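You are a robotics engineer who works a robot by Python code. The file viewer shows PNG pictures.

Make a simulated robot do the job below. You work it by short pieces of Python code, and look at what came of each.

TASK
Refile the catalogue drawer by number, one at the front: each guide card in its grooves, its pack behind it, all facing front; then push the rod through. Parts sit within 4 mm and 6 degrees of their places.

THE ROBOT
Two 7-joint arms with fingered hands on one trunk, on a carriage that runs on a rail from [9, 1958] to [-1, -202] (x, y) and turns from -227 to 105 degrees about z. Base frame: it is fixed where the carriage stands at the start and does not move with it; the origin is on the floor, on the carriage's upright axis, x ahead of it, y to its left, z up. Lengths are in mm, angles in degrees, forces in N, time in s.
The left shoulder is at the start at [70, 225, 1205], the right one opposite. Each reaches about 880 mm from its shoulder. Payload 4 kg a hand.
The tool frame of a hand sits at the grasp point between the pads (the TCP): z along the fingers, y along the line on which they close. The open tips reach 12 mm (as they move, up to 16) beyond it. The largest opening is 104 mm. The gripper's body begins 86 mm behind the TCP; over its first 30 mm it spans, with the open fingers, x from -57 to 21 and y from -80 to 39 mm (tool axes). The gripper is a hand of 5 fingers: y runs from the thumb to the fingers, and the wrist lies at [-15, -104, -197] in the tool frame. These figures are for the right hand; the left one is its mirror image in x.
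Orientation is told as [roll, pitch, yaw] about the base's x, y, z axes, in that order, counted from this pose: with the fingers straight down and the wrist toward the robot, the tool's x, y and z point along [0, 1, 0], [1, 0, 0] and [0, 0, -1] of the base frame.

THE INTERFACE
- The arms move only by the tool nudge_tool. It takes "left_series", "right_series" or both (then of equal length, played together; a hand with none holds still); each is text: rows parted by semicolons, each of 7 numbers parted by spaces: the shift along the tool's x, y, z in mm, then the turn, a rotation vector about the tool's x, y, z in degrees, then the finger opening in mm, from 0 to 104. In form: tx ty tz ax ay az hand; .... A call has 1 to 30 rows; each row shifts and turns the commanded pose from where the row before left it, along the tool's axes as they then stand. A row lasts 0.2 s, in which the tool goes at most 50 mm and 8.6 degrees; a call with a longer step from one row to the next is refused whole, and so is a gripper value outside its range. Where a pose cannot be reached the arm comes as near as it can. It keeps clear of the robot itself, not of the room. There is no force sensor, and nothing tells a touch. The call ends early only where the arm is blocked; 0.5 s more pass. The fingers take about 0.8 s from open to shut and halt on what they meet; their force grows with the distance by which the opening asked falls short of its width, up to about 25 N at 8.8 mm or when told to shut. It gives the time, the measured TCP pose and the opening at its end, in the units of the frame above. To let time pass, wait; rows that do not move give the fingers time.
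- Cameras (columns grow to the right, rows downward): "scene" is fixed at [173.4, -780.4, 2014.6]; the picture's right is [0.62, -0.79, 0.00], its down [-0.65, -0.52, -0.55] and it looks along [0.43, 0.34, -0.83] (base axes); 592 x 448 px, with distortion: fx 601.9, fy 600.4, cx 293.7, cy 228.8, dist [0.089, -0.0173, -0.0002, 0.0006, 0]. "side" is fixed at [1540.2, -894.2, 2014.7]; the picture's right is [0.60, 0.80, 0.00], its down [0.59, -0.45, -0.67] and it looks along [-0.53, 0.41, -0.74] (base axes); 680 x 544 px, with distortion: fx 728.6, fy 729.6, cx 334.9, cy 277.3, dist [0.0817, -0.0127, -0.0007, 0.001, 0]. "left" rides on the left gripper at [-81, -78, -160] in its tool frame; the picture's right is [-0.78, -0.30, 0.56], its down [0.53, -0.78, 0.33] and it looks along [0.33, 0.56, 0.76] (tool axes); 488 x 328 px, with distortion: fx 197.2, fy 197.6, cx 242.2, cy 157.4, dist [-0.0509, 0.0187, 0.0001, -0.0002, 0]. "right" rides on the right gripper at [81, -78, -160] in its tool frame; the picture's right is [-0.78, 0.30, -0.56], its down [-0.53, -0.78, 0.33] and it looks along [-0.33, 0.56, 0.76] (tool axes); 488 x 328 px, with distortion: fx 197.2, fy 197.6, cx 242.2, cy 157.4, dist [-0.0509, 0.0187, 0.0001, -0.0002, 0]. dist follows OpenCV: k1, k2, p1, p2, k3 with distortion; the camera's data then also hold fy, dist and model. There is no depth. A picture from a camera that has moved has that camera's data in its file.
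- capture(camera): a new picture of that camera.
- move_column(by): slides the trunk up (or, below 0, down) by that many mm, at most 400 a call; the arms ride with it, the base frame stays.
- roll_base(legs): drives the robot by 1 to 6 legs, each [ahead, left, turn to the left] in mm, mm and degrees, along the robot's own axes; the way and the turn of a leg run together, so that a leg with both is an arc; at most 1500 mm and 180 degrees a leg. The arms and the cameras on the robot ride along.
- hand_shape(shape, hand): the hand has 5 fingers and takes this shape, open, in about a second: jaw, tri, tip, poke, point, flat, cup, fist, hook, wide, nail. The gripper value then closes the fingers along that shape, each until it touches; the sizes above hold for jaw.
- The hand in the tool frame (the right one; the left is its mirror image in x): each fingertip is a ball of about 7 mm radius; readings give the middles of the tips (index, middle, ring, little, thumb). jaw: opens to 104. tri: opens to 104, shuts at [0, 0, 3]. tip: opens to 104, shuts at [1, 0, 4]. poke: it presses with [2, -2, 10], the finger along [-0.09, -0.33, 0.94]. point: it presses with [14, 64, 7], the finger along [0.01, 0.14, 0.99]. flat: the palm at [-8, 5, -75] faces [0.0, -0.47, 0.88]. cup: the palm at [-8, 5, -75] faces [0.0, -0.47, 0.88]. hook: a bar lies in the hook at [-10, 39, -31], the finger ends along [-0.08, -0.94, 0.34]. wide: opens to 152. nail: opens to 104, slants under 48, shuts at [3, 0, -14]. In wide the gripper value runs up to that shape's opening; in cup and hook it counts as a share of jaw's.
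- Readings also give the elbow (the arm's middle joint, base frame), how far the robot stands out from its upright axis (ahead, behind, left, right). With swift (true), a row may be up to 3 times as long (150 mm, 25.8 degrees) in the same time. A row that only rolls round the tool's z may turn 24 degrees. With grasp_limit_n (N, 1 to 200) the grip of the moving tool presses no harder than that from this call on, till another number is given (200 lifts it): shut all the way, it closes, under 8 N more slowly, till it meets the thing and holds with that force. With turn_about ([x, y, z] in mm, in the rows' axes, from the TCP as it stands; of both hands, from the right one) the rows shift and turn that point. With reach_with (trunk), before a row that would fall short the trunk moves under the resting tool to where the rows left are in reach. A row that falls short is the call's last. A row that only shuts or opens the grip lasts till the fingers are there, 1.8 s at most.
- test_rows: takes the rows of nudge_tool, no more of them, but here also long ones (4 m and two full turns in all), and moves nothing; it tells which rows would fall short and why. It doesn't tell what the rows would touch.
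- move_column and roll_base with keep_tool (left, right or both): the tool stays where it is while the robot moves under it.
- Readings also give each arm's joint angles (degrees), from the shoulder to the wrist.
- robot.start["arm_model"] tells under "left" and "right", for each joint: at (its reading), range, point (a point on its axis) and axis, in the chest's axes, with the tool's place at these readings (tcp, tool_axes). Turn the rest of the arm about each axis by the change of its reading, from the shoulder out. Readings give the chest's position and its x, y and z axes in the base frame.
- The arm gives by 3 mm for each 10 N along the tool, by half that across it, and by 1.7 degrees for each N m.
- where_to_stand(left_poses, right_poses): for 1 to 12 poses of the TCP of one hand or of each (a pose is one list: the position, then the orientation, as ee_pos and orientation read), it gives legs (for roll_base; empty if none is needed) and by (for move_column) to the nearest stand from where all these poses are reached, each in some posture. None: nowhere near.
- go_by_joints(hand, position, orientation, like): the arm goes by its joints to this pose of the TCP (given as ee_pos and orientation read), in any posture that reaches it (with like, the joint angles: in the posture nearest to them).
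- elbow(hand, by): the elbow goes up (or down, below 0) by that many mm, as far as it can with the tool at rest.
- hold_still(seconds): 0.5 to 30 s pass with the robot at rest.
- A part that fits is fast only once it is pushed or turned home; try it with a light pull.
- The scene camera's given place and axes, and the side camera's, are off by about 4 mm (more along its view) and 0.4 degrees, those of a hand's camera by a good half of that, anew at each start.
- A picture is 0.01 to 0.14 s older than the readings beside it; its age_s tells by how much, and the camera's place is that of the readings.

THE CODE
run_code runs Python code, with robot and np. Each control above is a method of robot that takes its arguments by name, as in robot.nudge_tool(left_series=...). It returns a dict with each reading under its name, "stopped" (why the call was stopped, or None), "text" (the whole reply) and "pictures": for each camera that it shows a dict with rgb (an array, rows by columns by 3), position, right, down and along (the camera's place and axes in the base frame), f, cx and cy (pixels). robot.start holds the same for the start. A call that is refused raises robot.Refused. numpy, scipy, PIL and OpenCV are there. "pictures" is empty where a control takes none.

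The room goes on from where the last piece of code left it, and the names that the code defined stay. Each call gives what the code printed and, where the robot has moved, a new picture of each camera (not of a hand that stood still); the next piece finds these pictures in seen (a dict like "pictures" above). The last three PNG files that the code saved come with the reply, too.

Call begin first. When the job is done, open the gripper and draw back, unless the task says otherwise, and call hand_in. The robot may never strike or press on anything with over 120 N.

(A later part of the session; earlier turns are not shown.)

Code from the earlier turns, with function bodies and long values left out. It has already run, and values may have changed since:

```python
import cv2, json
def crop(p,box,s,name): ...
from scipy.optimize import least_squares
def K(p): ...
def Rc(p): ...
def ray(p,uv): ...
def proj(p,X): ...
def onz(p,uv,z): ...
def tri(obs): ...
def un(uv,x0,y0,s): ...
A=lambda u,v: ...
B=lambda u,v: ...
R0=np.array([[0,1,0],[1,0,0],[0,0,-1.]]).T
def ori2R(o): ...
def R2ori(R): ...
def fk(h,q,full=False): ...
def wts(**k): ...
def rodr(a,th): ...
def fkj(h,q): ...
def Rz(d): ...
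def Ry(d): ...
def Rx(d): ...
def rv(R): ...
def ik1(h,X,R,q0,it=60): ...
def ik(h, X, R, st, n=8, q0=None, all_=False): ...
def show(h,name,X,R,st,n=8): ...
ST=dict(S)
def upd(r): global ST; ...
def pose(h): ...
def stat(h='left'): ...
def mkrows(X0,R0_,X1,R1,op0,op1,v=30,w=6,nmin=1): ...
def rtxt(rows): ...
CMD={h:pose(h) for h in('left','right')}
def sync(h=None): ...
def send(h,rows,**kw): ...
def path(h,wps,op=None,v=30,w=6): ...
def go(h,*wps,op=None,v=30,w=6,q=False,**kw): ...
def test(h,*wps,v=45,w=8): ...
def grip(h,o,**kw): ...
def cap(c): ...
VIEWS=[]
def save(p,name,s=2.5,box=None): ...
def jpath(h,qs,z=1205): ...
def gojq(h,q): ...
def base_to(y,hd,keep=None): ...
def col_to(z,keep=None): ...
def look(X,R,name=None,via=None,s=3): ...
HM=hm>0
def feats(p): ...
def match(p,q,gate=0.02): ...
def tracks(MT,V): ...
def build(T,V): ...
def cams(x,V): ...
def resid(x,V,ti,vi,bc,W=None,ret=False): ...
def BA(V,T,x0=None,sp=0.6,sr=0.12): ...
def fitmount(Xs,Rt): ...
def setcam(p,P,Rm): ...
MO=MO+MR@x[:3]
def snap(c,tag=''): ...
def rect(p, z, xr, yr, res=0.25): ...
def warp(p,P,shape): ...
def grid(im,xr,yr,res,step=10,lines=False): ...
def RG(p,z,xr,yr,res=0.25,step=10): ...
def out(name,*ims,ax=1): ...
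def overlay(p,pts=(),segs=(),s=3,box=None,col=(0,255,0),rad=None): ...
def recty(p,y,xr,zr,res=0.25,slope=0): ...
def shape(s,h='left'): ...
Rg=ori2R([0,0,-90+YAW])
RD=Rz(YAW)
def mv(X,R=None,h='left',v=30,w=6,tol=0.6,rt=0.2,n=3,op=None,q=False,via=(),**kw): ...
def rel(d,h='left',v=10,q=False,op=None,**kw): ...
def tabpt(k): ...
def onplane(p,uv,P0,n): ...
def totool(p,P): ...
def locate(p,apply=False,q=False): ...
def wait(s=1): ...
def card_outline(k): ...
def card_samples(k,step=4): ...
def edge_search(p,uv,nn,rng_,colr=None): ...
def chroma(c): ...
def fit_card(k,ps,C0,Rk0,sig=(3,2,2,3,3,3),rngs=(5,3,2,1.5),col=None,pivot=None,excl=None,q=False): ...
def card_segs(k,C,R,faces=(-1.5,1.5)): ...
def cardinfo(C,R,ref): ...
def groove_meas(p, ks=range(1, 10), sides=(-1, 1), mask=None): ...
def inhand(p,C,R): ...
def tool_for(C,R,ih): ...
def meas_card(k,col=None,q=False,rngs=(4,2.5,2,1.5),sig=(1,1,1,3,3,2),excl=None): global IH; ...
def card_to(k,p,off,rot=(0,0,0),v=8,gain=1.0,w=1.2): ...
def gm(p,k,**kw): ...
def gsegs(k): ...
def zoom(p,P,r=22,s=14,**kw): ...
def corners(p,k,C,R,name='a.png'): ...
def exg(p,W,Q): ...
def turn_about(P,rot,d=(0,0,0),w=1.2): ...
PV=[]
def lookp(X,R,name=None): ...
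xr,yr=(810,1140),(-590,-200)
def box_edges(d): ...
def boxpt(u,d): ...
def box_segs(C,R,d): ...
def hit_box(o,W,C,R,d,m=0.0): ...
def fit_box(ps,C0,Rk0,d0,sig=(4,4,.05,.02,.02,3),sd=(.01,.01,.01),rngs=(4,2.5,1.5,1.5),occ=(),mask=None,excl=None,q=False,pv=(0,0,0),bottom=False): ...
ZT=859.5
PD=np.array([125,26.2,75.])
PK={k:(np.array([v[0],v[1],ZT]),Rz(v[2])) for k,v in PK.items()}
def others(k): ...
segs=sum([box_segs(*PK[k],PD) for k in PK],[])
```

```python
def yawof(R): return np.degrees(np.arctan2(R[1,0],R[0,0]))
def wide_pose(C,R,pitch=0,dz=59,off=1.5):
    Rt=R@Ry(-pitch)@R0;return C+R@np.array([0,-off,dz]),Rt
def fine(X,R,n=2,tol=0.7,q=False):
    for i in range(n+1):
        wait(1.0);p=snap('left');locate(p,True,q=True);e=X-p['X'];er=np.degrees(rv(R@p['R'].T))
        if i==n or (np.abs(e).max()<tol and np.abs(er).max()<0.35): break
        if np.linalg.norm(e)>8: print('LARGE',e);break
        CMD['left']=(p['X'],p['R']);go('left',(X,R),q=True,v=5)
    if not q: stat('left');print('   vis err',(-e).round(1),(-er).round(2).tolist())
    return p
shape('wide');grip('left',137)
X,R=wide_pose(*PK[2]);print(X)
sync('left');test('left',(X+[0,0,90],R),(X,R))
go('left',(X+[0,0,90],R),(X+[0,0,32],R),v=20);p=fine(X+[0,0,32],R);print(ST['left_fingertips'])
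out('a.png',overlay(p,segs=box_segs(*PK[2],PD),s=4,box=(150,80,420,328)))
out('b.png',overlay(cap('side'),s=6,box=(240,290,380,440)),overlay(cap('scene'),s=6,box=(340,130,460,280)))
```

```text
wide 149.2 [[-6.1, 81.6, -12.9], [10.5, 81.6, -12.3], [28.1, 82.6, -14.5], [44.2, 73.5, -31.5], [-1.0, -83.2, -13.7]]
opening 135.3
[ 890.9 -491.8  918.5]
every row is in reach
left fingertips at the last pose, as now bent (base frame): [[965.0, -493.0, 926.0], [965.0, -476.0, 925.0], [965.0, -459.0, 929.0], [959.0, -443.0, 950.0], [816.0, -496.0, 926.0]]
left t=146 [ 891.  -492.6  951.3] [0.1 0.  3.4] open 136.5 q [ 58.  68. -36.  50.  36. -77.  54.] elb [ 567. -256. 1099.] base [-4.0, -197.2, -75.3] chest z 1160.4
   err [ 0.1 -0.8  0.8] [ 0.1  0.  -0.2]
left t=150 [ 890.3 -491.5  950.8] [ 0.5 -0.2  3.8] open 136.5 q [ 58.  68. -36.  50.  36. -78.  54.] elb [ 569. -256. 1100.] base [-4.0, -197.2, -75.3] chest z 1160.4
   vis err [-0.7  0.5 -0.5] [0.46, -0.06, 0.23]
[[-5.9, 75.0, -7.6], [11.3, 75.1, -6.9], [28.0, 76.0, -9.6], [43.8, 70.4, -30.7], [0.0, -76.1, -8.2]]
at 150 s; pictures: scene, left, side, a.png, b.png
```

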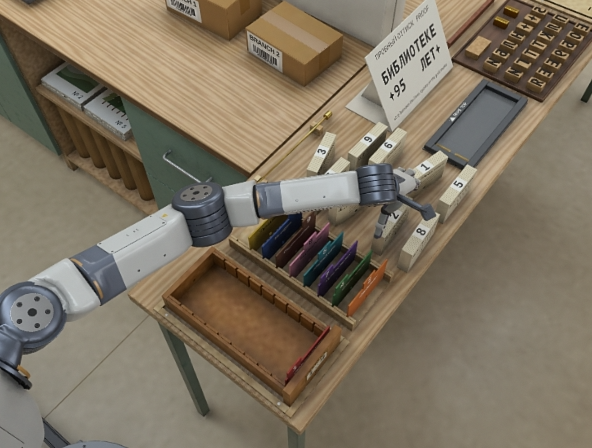

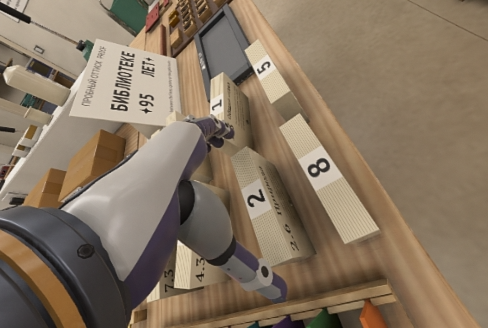

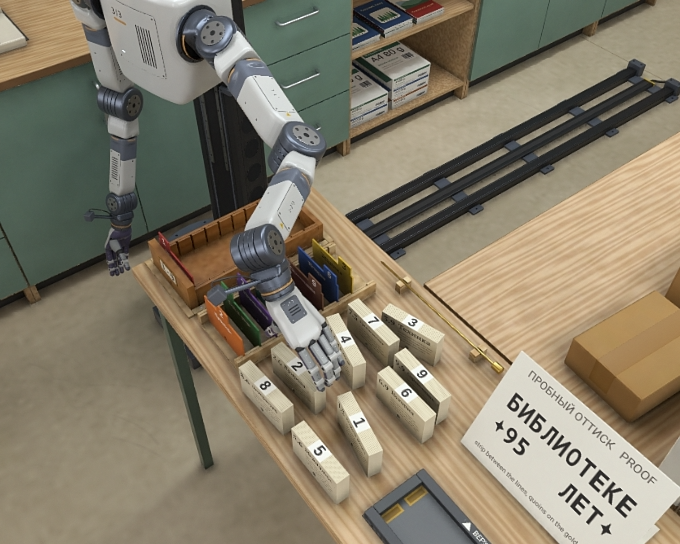

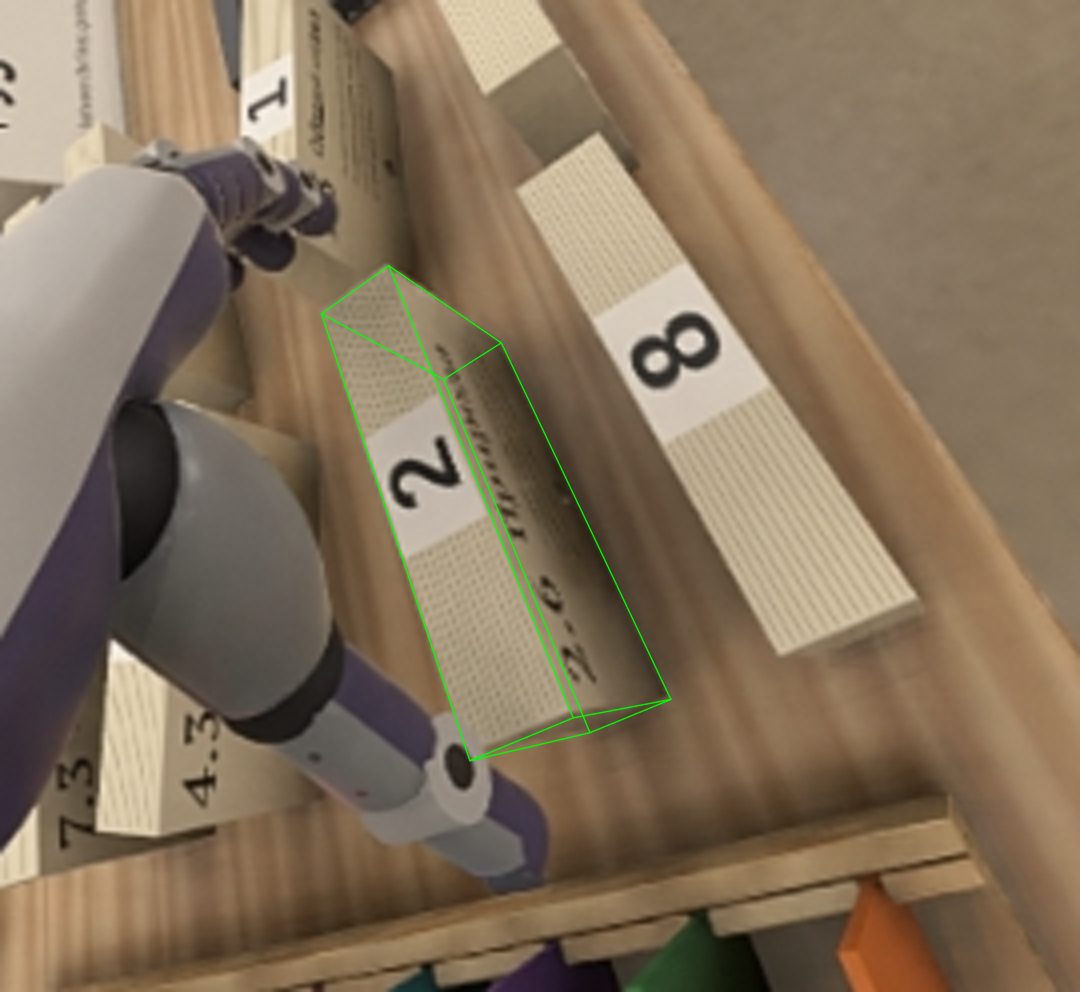

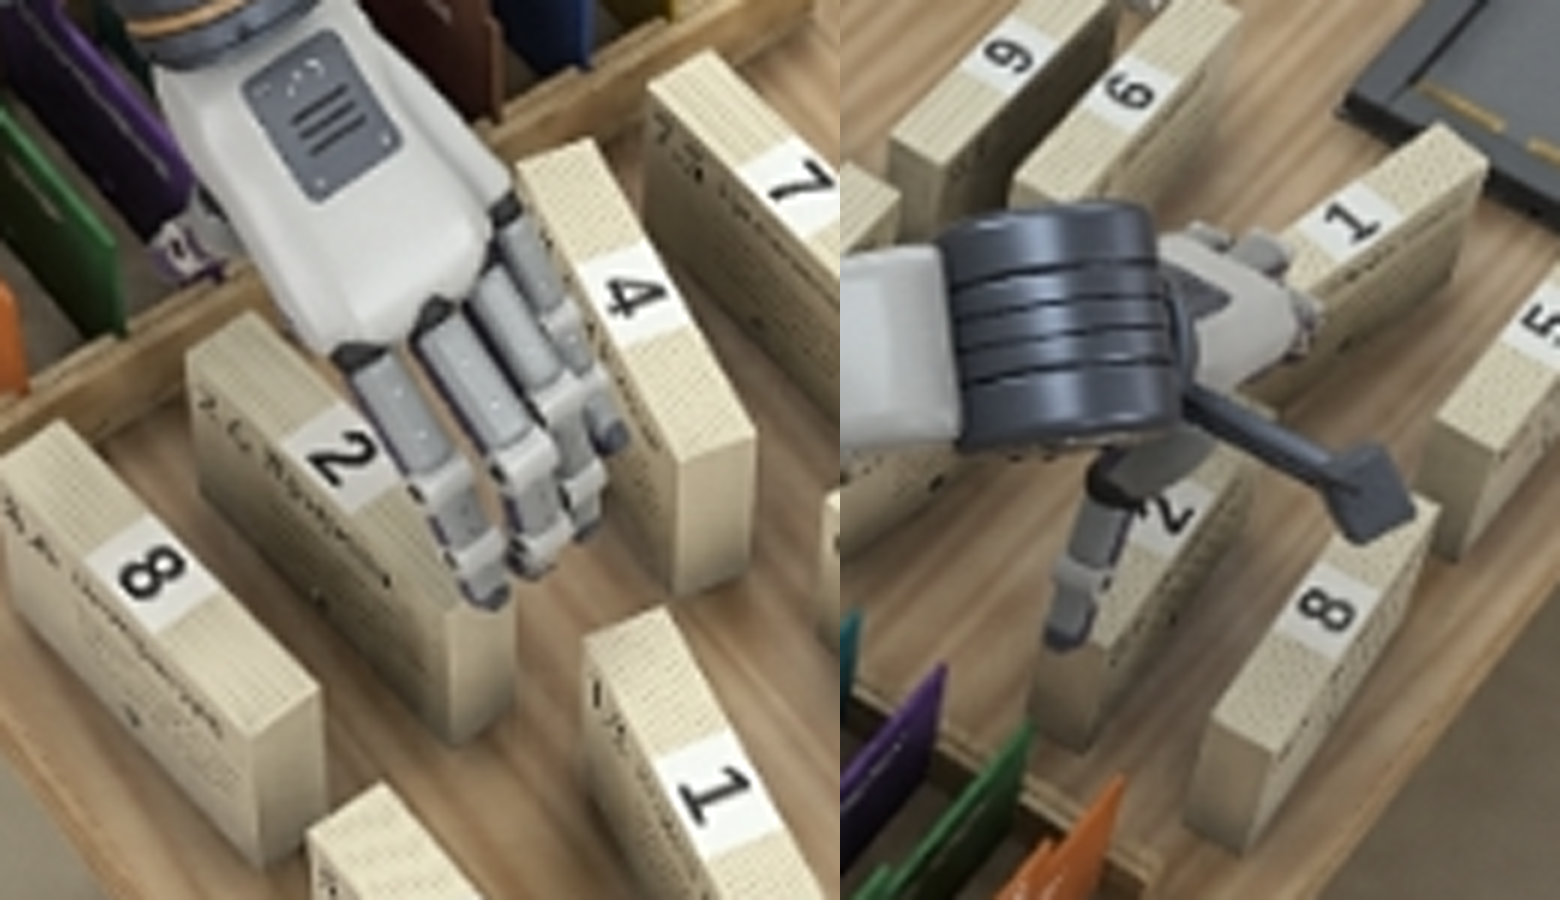

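```python
for nm,uv,xx in [('DIP',(303,192),-13),('PIP',(266,162),-14),('thumb IP',(460,765),-9)]:
    print(nm,totool(p,onplane(p,un(uv,150,80,4),p['X']+p['R']@[xx,0,0],p['R'][:,0])))
def toolplane(p,xx,yr=(-100,100),zr=(-80,20),res=0.2):
    ys=np.arange(yr[0],yr[1],res);zs=np.arange(zr[0],zr[1],res);YY,ZZ=np.meshgrid(ys,zs)
    P=p['X']+np.c_[np.full(YY.size,xx),YY.ravel(),ZZ.ravel()]@p['R'].T;return grid(warp(p,P,YY.shape),yr,(-zr[1],-zr[0]),res)
a=toolplane(p,-6)
grip('left',125);p2=snap('left');b=toolplane(p2,-6);print(ST['left_fingertips']);grip('left',137)
out('a.png',a,b,ax=0)
```

```text
DIP [-13.   68.8 -22.9]
PIP [-14.   68.2 -38.8]
thumb IP [ -9.  -65.2 -31.6]
opening 124.8
[[-6.3, 69.1, -3.2], [11.0, 69.6, -2.2], [27.7, 69.7, -5.4], [43.2, 64.6, -23.9], [0.2, -70.5, -4.3]]
opening 137.7
at 153 s; pictures: scene, side, a.png
```

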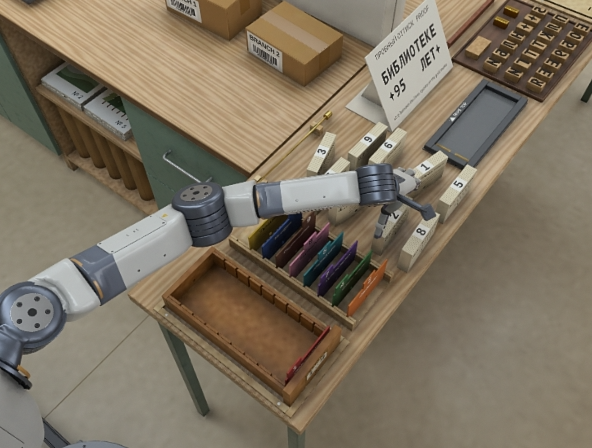

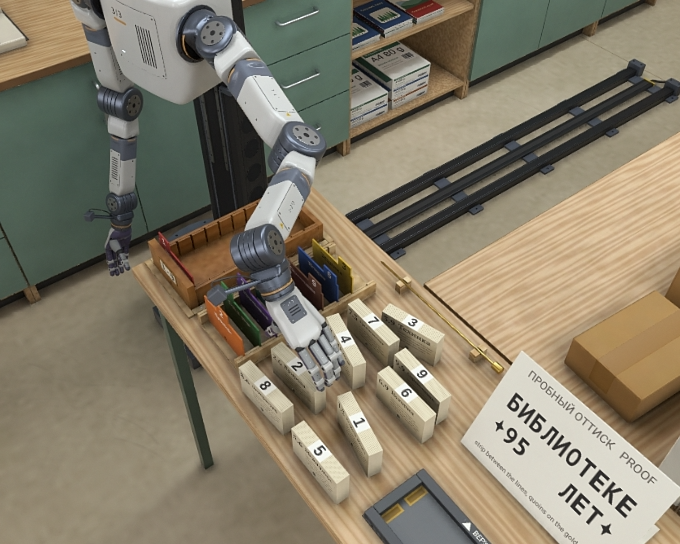

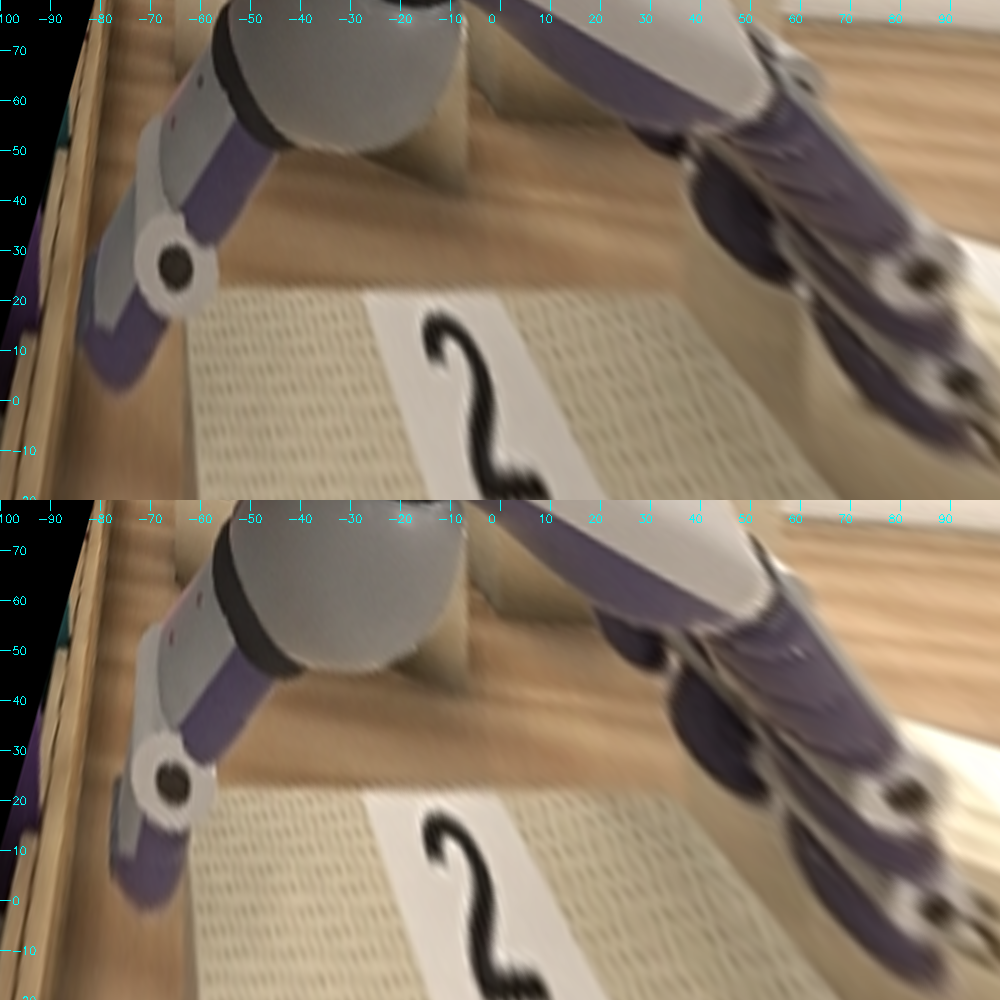

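```python
X,R=wide_pose(*PK[2],dz=63)
CMD['left']=(p['X'],p['R']);go('left',(X,R),v=8,q=True);p=fine(X,R,n=1)
grip('left',112,grasp_limit_n=15);wait(0.6);print(ST['left_opening'],ST['left_fingertips'])
pa=snap('left');locate(pa,True)
rel([0,0,15],v=4,q=True);wait(1);pb=snap('left');locate(pb,True);print(ST['left_opening'],ST['left_fingertips'])
out('a.png',overlay(pa,segs=box_segs(*PK[2],PD),s=4,box=(170,90,350,310)),overlay(pb,segs=box_segs(PK[2][0]+pb['X']-pa['X'],PK[2][1],PD),s=4,box=(170,90,350,310)))
out('b.png',overlay(cap('side'),s=6,box=(240,290,380,440)),overlay(cap('scene'),s=6,box=(340,130,460,280)))
```

```text
left t=155 [ 891.7 -491.5  923.7] [0.  0.  3.4] open 137.7 q [ 54.  68. -36.  49.  37. -75.  55.] elb [ 567. -251. 1092.] base [-4.0, -197.2, -75.3] chest z 1160.4
   vis err [-0.2 -0.3  0.2] [0.07, 0.07, -0.18]
opening 120.5
118.8 [[-6.0, 70.2, -2.6], [12.2, 68.0, 0.0], [27.0, 60.9, -0.3], [43.0, 58.1, -20.2], [-0.8, -67.4, -3.2]]
  loc n=40 near=0 TCP [890.49, -492.24, 923.64] reading [890.8, -491.9, 924.0] drot [0.0, 0.13, -0.05] sig [0.71, 0.54, 0.62, 0.04, 0.06, 0.05]
  loc n=32 near=0 TCP [891.91, -491.22, 936.97] reading [892.2, -492.5, 937.6] drot [0.11, 0.05, -0.01] sig [0.74, 0.54, 0.66, 0.05, 0.08, 0.06]
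119.7 [[-5.6, 68.6, -3.1], [11.3, 67.5, -0.3], [27.0, 60.9, -0.3], [43.0, 58.1, -20.2], [0.2, -67.4, -3.3]]
at 159 s; pictures: scene, left, side, a.png, b.png
```

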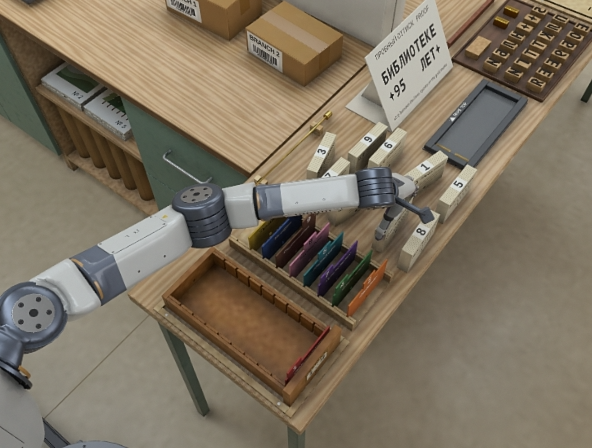

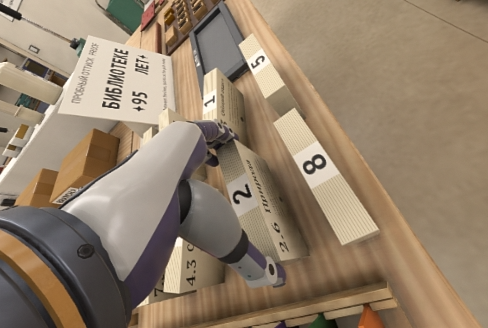

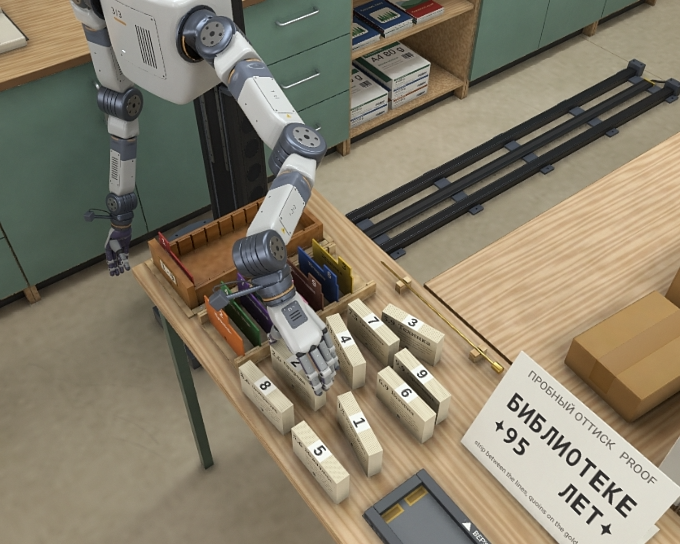

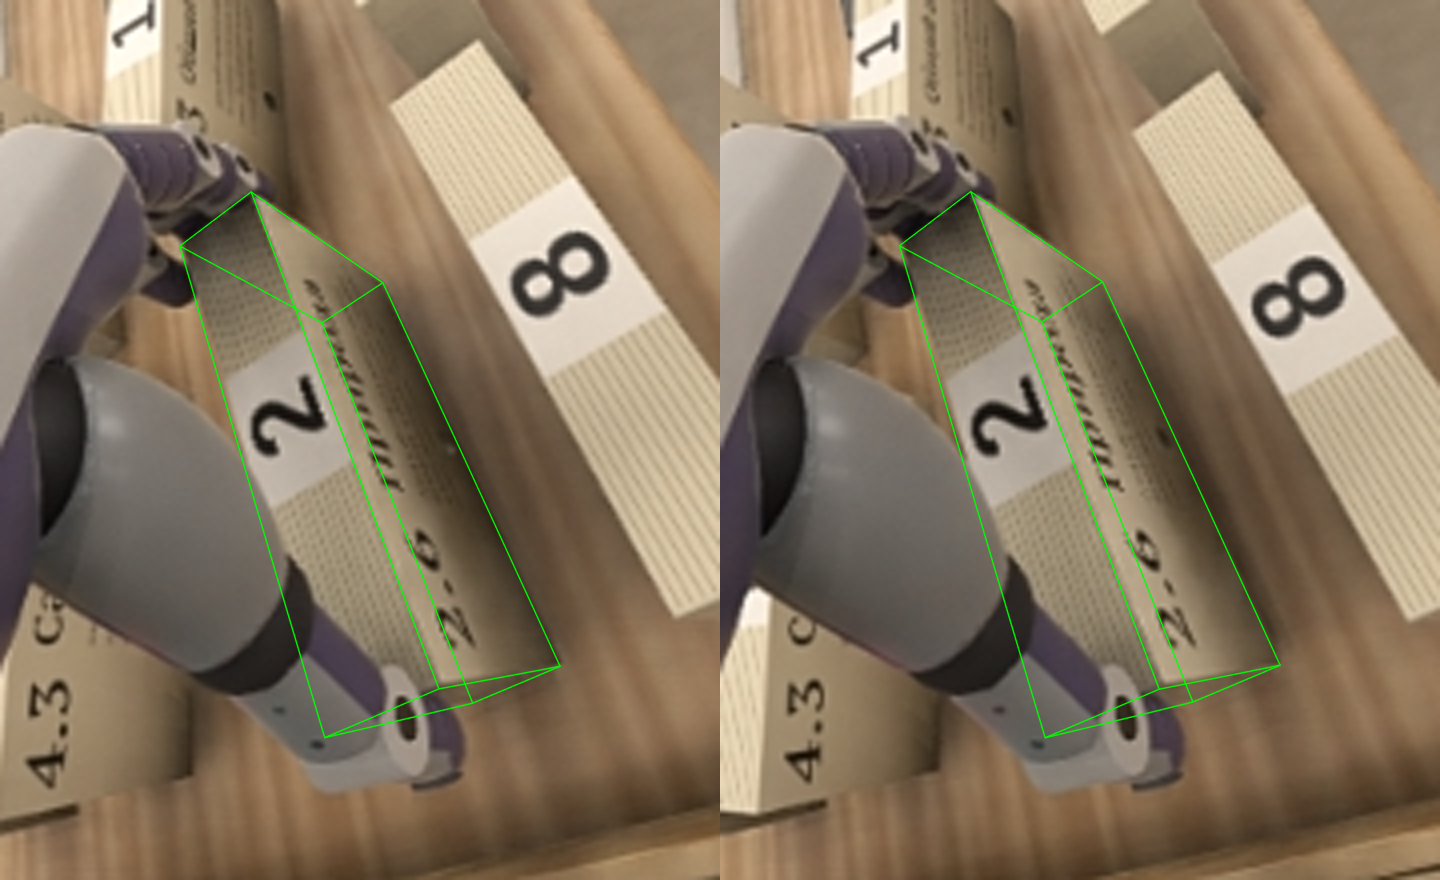

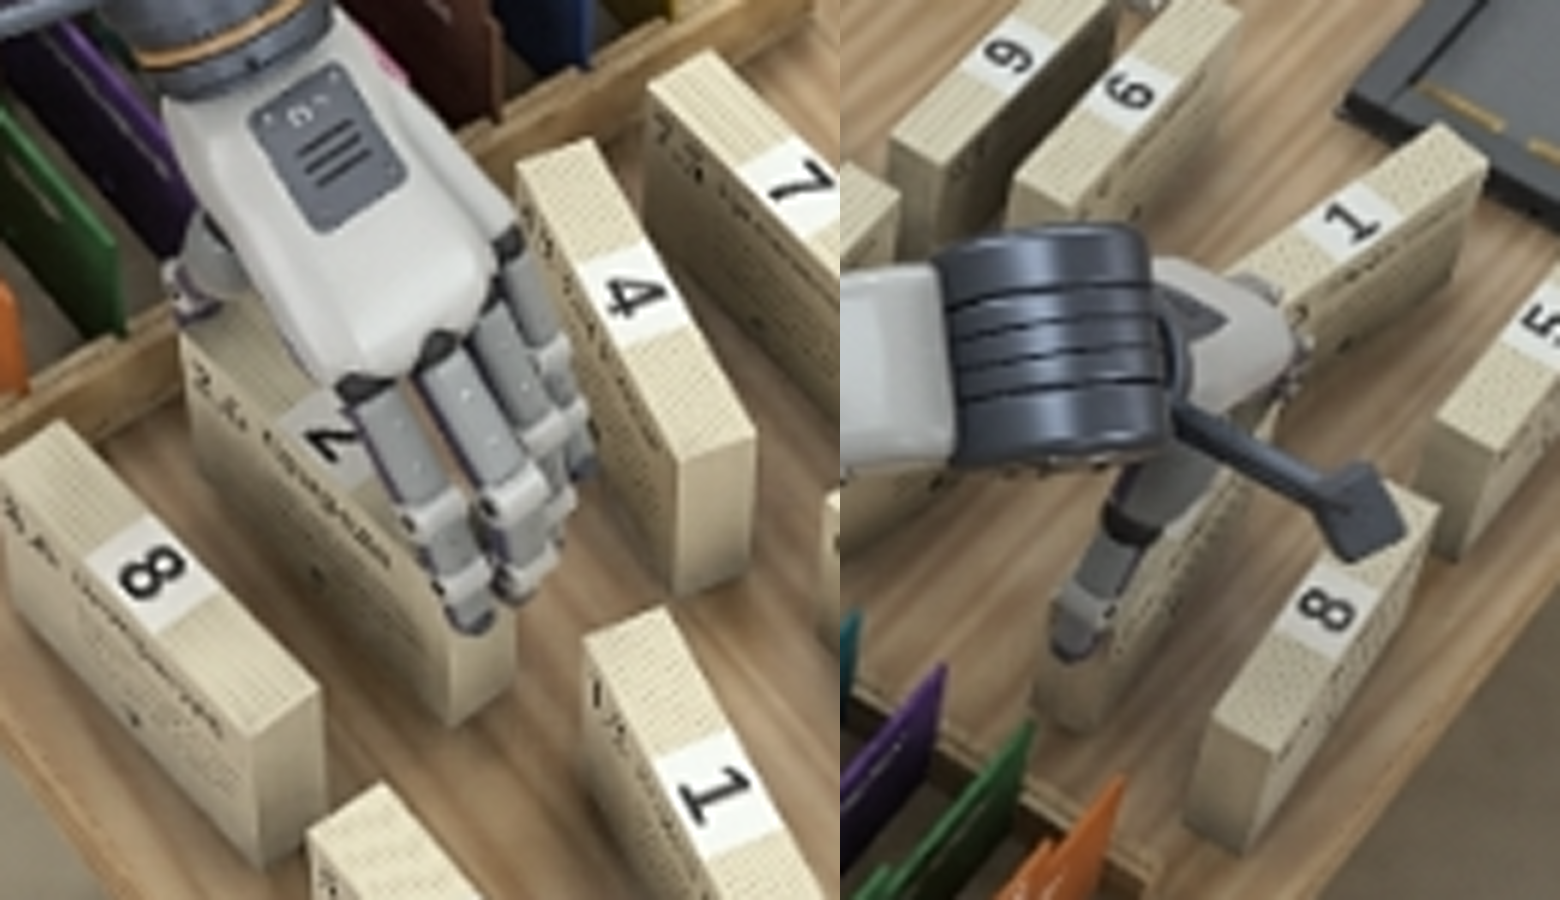

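```python
HMW=np.zeros((328,488),np.uint8)
pl=[(0,200),(57,200),(170,115),(203,117),(225,118),(240,132),(240,140),(230,137),(213,149),(219,165),(212,170),(222,190),(234,210),(244,227),(268,253),(278,256),(288,268),(288,288),(246,292),(243,280),(222,264),(200,253),(181,235),(137,313),(133,328),(0,328)]
cv2.fillPoly(HMW,[np.array(pl,np.int32)],255);HMW=cv2.dilate(HMW,np.ones((3,3)))>0
C,R,d=fit_box([pb],PK[2][0]+pb['X']-pa['X'],PK[2][1],PD,sig=(2,2,1.5,2,2,2),mask=HMW,pv=(0,0,66),bottom=True,rngs=(3,2,1.5,1.5))
IH=inhand(pb,C,R);print(IH[0],np.degrees(rv(R0@IH[1])))
STG=np.array([660,-173,ZT])
Xt,Rt=tool_for(STG+[0,0,25],np.eye(3),IH)
sync('left');X,R_=pose('left')
wps=[(np.r_[X[:2],1050],R_),([780,-200,1050],Rt),(np.r_[Xt[:2],1050],Rt),(Xt,Rt)]
test('left',*wps)
```

```text
box [ 894.4 -488.3  870.1] rot [0.24, 0.22, 3.88] d [125.   26.2  75. ] sd [0.19, 0.16, 0.34, 0.09, 0.28, 0.11] n [81] med [0.12]
[ 2.6  2.8 66.8] [0.1 0.1 0.5]
every row is in reach
left fingertips at the last pose, as now bent (base frame): [[724.0, -181.0, 955.0], [724.0, -164.0, 952.0], [717.0, -147.0, 952.0], [714.0, -132.0, 972.0], [587.0, -174.0, 955.0]]
at 159 s; pictures: scene, side
```

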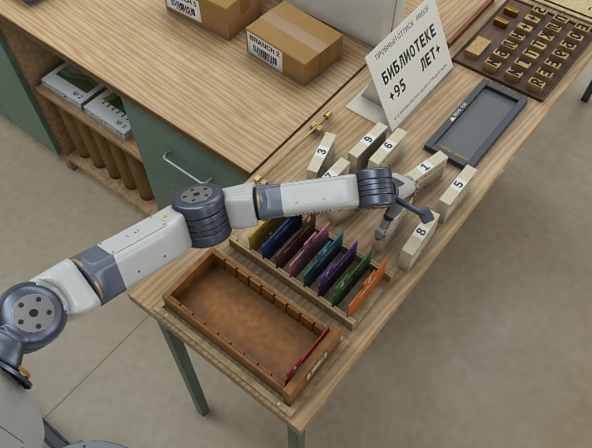

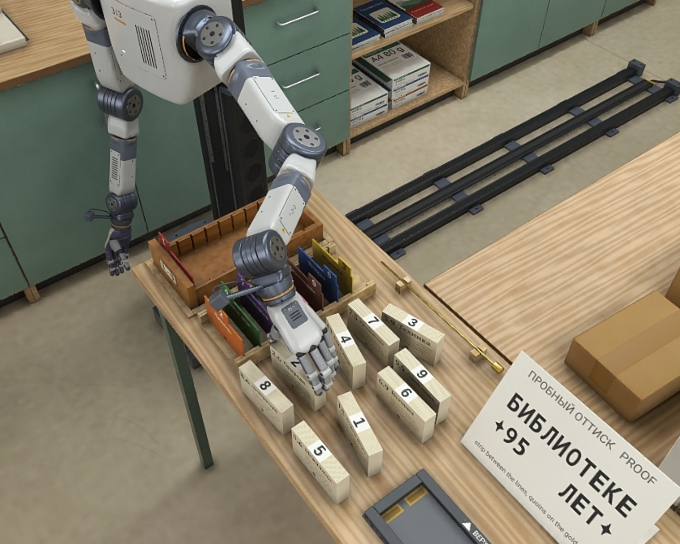

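```python
go('left',*wps,v=22);wait(1)
def meas_pack(ref,Rref=None,q=False,sig=(1,1,1,2,2,1.5),excl=None,occ=(),bottom=True):
    global IH
    p=snap('left');p['mask']=HMW;locate(p,True,q=q)
    C,R,d=fit_box([p],p['X']+p['R']@IH[0],p['R']@IH[1],PD,sig=sig,pv=(0,0,66),bottom=bottom,rngs=(3,2,1.5,1.5),q=q,excl=excl,occ=occ)
    IH=inhand(p,C,R);Rref=RD if Rref is None else Rref
    print('  pack off',(Rref.T@(C-ref)).round(2).tolist(),'rot',np.degrees(rv(Rref.T@R)).round(2).tolist(),'IH',IH[0],'open',ST['left_opening']);return p,C,R
p,C,R=meas_pack(STG,np.eye(3))
out('a.png',overlay(p,segs=box_segs(C,R,PD),s=4,box=(150,70,420,328)))
out('b.png',overlay(snap('side'),segs=box_segs(C,R,PD),s=6,box=(290,150,420,300)),overlay(snap('scene'),segs=box_segs(C,R,PD),s=6,box=(160,130,280,280)))
```

```text
left t=166 [ 655.9 -175.4  950.8] [-0.2  0.1 -0.5] open 118.2 q [ 86. 146. -92. 129.  56. -67.  66.] elb [ 369.  102. 1179.] base [-4.0, -197.2, -75.3] chest z 1159.8
   err [-1.2  0.  -0.5] [-0.1  0.2 -0. ]
  loc n=127 near=16 TCP [656.44, -175.78, 950.09] reading [656.1, -175.4, 950.4] drot [0.12, 0.03, -0.09] sig [0.18, 0.18, 0.36, 0.02, 0.03, 0.02]
  box [ 657.4 -173.6  883.5] rot [0.1, 0.46, -0.64] d [125.   26.2  75. ] sd [0.32, 0.16, 0.35, 0.08, 0.46, 0.18] n [92] med [0.13]
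  pack off [-2.59, -0.59, 24.02] rot [0.1, 0.46, -0.64] IH [ 2.3  1.1 66.6] open 118.2
at 167 s; pictures: scene, left, side, a.png, b.png
```

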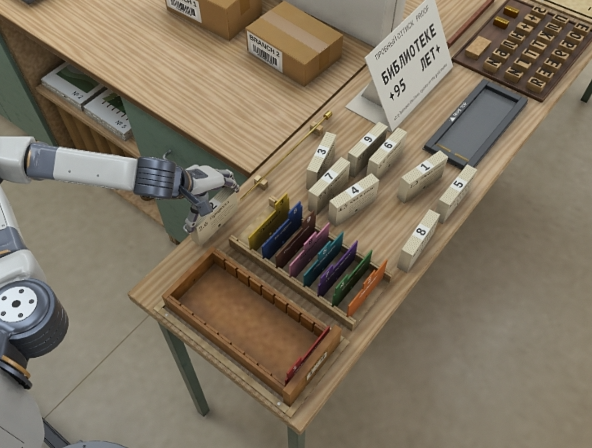

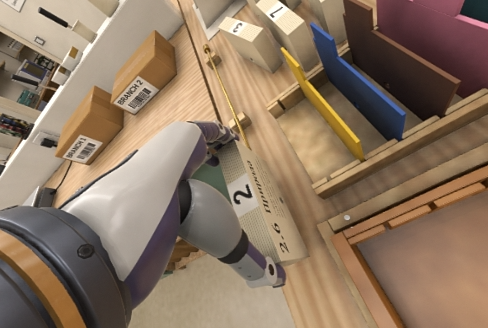

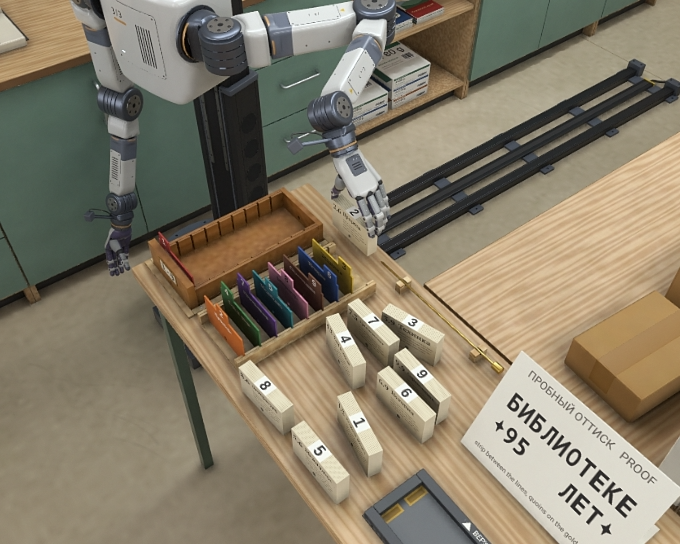

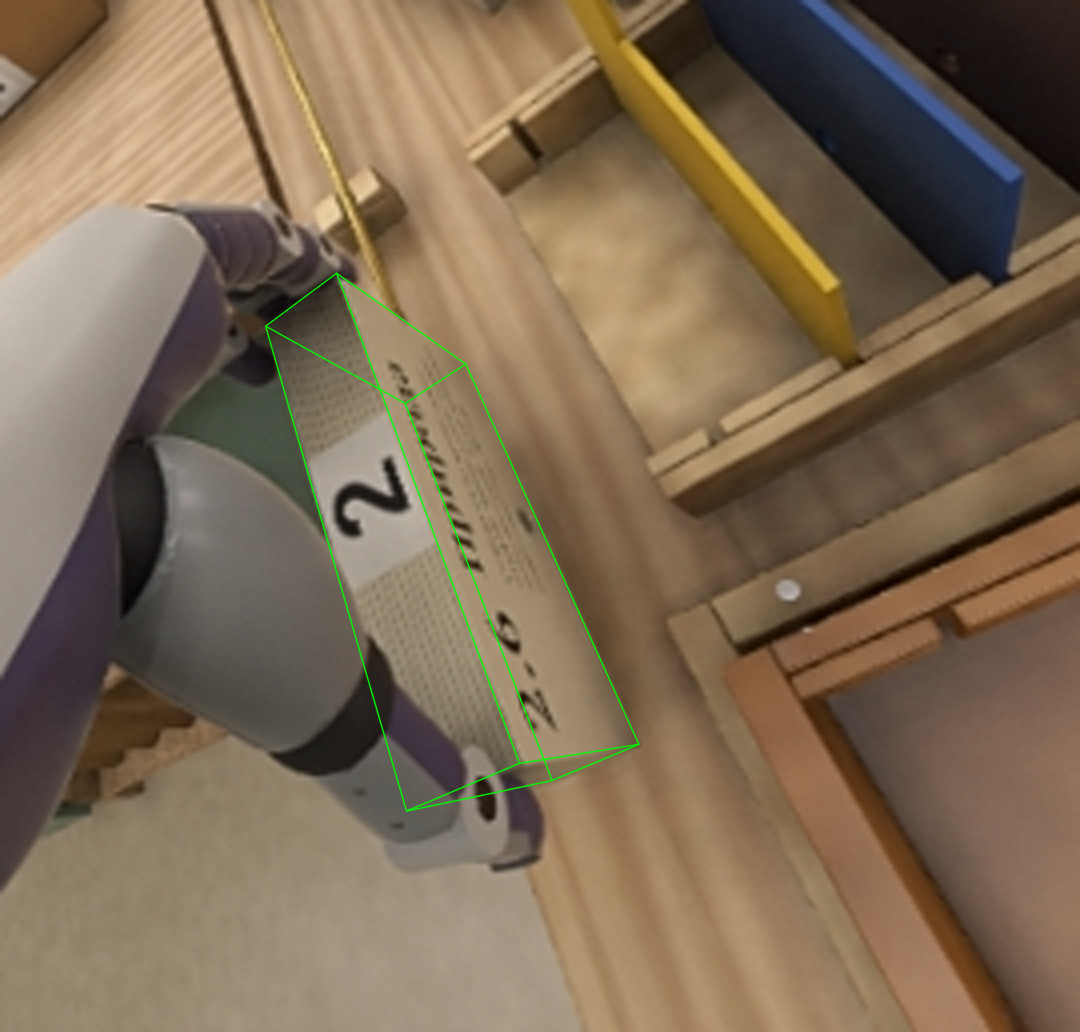

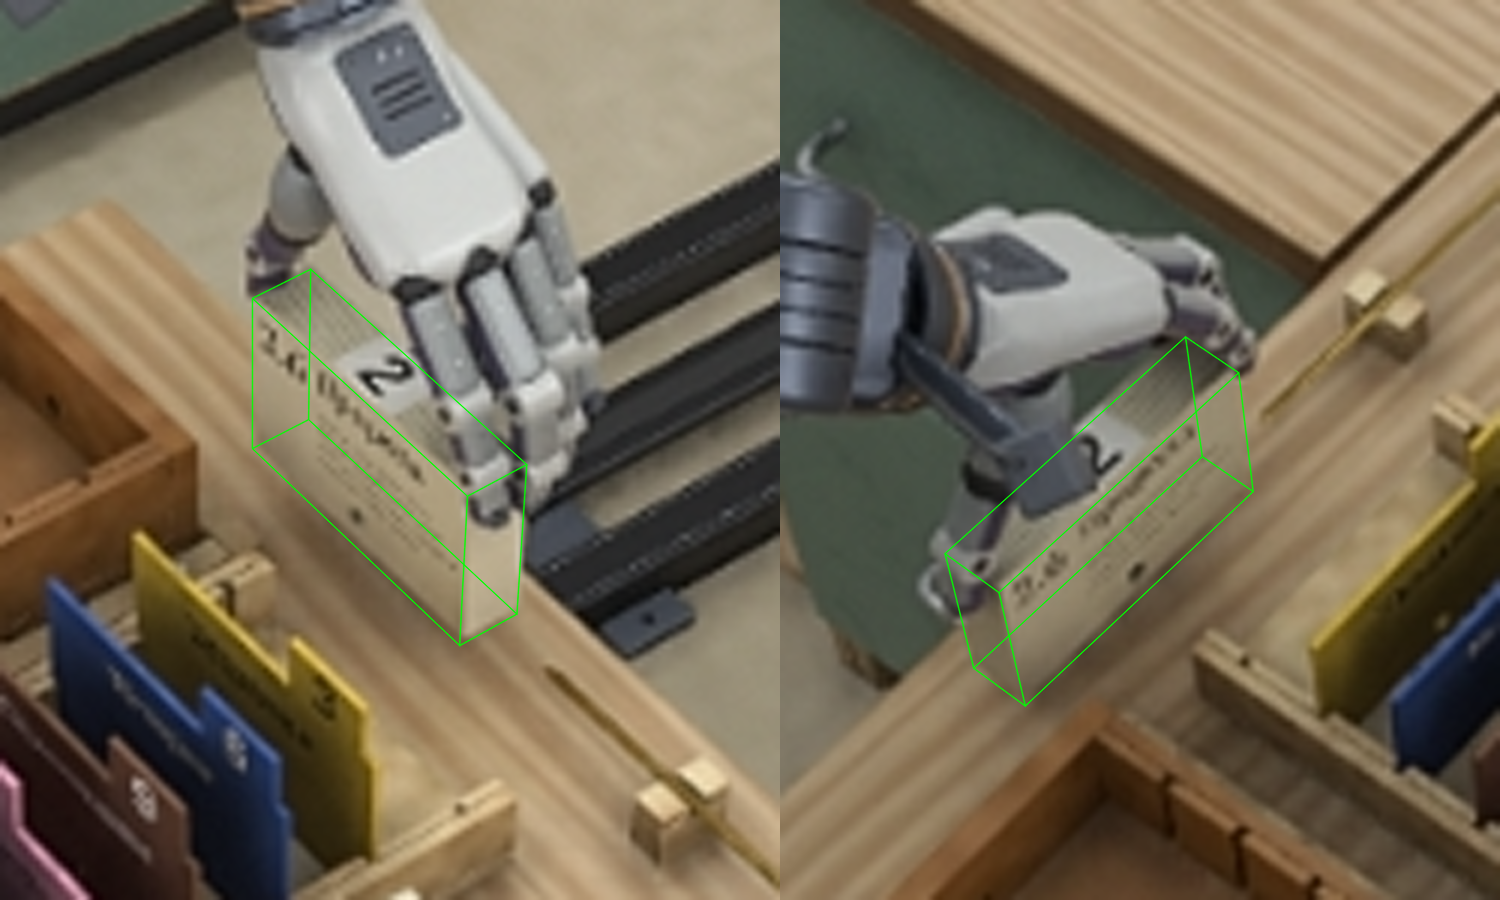

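```python
rel([0,0,-20],v=6,q=True);rel([0,0,-5.5],v=2,q=True);wait(0.7);p,C,R=meas_pack(STG,np.eye(3))
grip('left',140);wait(0.3)
rel([0,0,40],v=8);wait(0.7)
p=snap('left');locate(p,True);C,R,d=fit_box([p],np.r_[C[:2],ZT],Rz(yawof(R)),PD,mask=HM);PK[2]=(C,R)
out('a.png',overlay(p,segs=box_segs(C,R,PD),s=4,box=(150,70,420,328)))
def pinch_pose(C,R,a,s=-45,dz=64,yo=0):
    # thickness pinch, left hand, thumb behind, pitched forward by a, turned by yo about the vertical
    return C+R@np.array([s,0,dz]),Rz(yo)@R@Ry(-a)@ori2R([0,0,-90])
for a in (45,50,55):
  for yo in (0,10,15):
    X,R=pinch_pose(*PK[1],a,yo=yo);W=X+R@[15,-104,-197];cam=X+R@MO
    print(a,yo,'wrist',W,'r',np.hypot(W[0]+1,W[1]+202)-236,'dir',np.degrees(np.arctan2(W[1]+202,W[0])),'cam',cam)
```

```text
loc n=111 near=13 TCP [655.23, -176.63, 926.57] reading [655.8, -177.1, 926.0] drot [0.08, 0.1, -0.1] sig [0.21, 0.22, 0.38, 0.03, 0.04, 0.02]
  box [ 654.9 -173.6  861. ] rot [1.07, 0.92, 0.07] d [125.   26.2  75. ] sd [0.1, 0.16, 0.36, 0.09, 0.27, 0.1] n [91] med [0.12]
  pack off [-5.1, -0.6, 1.52] rot [1.07, 0.92, 0.07] IH [ 3.2 -0.1 65.5] open 120.4
opening 139.8
Traceback (most recent call last):
  File "code49", line 3, in <module>
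    grip('left',140);wait(0.3)
                     ~~~~^^^^^
  File "code29", line 2, in wait
    def wait(s=1): upd(robot.hold_still(seconds=s))
                       ~~~~~~~~~~~~~~~~^^^^^^^^^^^
Refused: 0.3 is not a number from 0.5 to 30
at 171 s; pictures: scene, left, side
```

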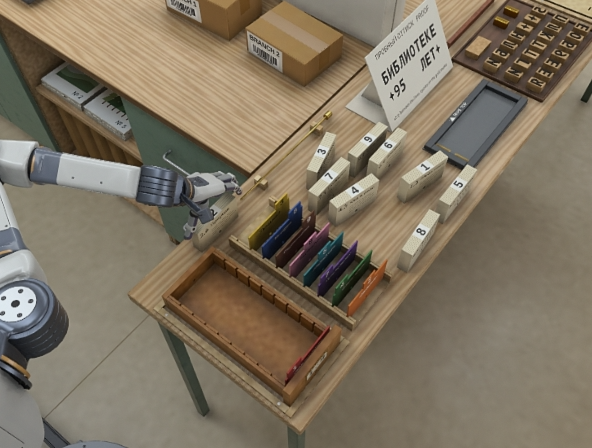

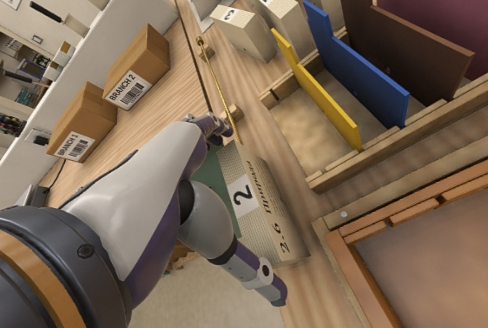

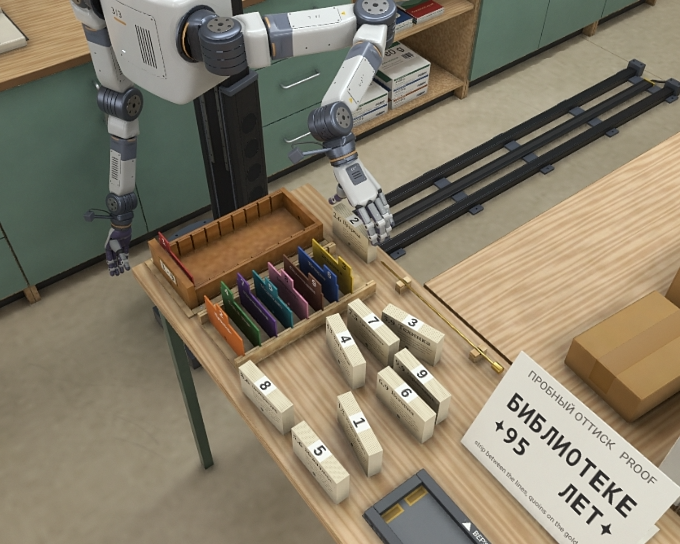

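```python
rel([0,0,40],v=8);wait(0.7)
p=snap('left');locate(p,True);C,R,d=fit_box([p],np.r_[C[:2],ZT],Rz(yawof(R)),PD,mask=HM);PK[2]=(C,R)
def pinch_pose(C,R,a,s=-45,dz=60,yo=0):
    # thickness pinch, left hand, thumb behind, pitched forward by a, turned by yo about the vertical
    return C+R@np.array([s,0,dz]),Rz(yo)@R@Ry(-a)@ori2R([0,0,-90])
for a in (45,50,55):
  for yo in (0,10,15):
    X,R=pinch_pose(*PK[1],a,yo=yo);W=X+R@[15,-104,-197];cam=X+R@MO
    print(a,yo,'wrist',W,'r %.0f'%(np.hypot(W[0]+1,W[1]+202)-236),'dir %.0f'%np.degrees(np.arctan2(W[1]+202,W[0])),'cam',cam)
```

```text
left t=172 [ 655.3 -174.6  966.3] [-0.2  0.1 -0.5] open 139.5 q [ 85. 146. -89. 129.  59. -68.  65.] elb [ 367.  101. 1184.] base [-4.0, -197.2, -75.3] chest z 1159.8
   err [-1.8  0.8  0.5] [-0.1  0.2 -0. ]
  loc n=126 near=20 TCP [655.48, -174.61, 966.16] reading [655.5, -174.7, 966.0] drot [0.12, 0.04, -0.13] sig [0.16, 0.18, 0.38, 0.02, 0.03, 0.01]
  box [ 655.9 -173.   859.5] rot [0.0, -0.0, 0.19] d [125.   26.2  75. ] sd [0.29, 0.06, 0.05, 0.02, 0.02, 0.08] n [69] med [0.11]
45 0 wrist [ 902.2 -332.9 1069.4] r 677 dir -8 cam [ 858.1 -353.5  976.1]
45 10 wrist [ 881.1 -352.6 1069.4] r 659 dir -10 cam [ 841.2 -380.5  976.1]
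45 15 wrist [ 871.9 -363.7 1069.4] r 652 dir -11 cam [ 834.6 -395.   976.1]
50 0 wrist [ 889.9 -330.1 1057.6] r 664 dir -8 cam [ 853.9 -352.5  961.3]
50 10 wrist [ 868.5 -351.9 1057.6] r 646 dir -10 cam [ 836.9 -380.2  961.3]
50 15 wrist [ 859.3 -364.1 1057.6] r 639 dir -11 cam [ 830.3 -395.1  961.3]
55 0 wrist [ 878.7 -327.4 1044.8] r 653 dir -8 cam [ 851.  -351.8  946.2]
55 10 wrist [ 857.  -351.2 1044.8] r 635 dir -10 cam [ 833.9 -380.1  946.2]
55 15 wrist [ 847.8 -364.5 1044.8] r 628 dir -11 cam [ 827.3 -395.2  946.2]
at 173 s; pictures: scene, left, side
```

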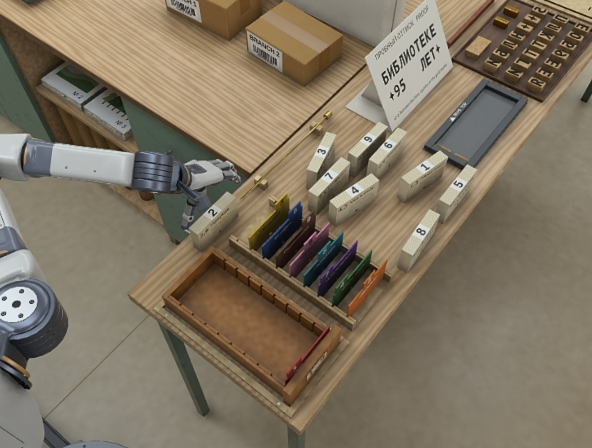

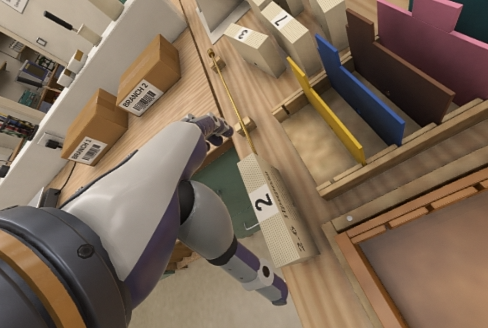

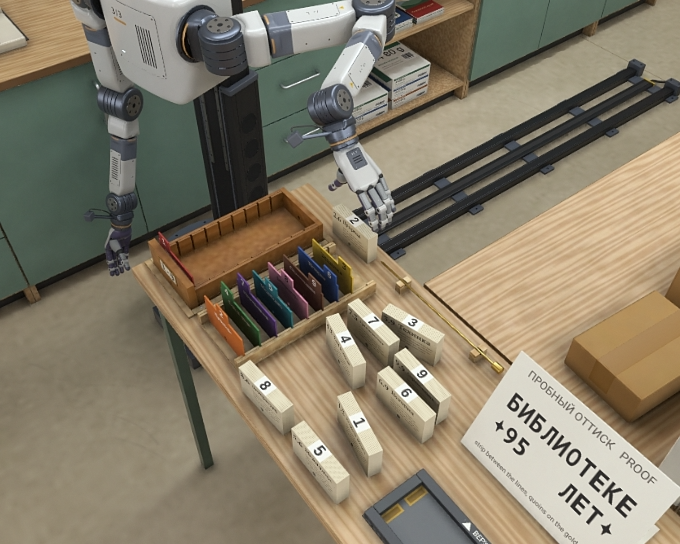

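```python
Xg,Rgp=pinch_pose(*PK[1],48,s=-48,dz=64,yo=15)
sync('left');X,R=pose('left')
go('left',(X+[0,0,70],R),([800,-280,1060],ori2R([0,0,-30])),([900,-420,1060],Ry(-25)@ori2R([0,0,-80])),v=30)
shape('tri');grip('left',44)
base_to(-200,-84,keep='left');col_to(1110,keep='left')
test('left',(Xg+[-25,5,50],Rgp),(Xg+[0,0,25],Rgp),(Xg,Rgp))
print(ST['right_ee_pos'],ST['right_elbow'])
```

```text
left t=178 [ 899.2 -421.2 1061.8] [ 25.   -3.9 -80.6] open 139.5 q [ 82.  93. -66.  60.  93. -57. -49.] elb [ 566. -127. 1166.] base [-4.0, -197.2, -75.3] chest z 1159.8
   err [-0.8 -1.2  1.8] [ 0.4 -0.3  0.3]
tri 97.7 [[-8.6, 58.3, 2.8], [8.9, 60.3, 3.9], [24.9, -7.3, -49.1], [36.6, -8.0, -55.8], [0.0, -59.7, 1.6]]
opening 43.5
[]
left t=182 [ 899.6 -425.2 1059.6] [ 25.   -4.2 -81.2] open 43.5 q [ 84. 106. -72.  60.  99. -56. -54.] elb [ 552. -142. 1174.] base [-3.9, -201.4, -84.7] chest z 1159.8
left t=184 [ 899.6 -425.2 1059.5] [ 25.   -4.2 -81.2] open 43.5 q [ 83. 103. -59.  56.  92. -66. -53.] elb [ 558. -159. 1128.] base [-3.9, -201.4, -84.7] chest z 1111.5
every row is in reach
left fingertips at the last pose, as now bent (base frame): [[999.0, -491.0, 915.0], [1011.0, -491.0, 929.0], [977.0, -456.0, 980.0], [980.0, -455.0, 993.0], [1002.0, -432.0, 923.0]]
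[-161.5, -466.7, 267.4] [-227.8, -282.5, 769.1]
at 184 s; pictures: scene, right, left, side
```

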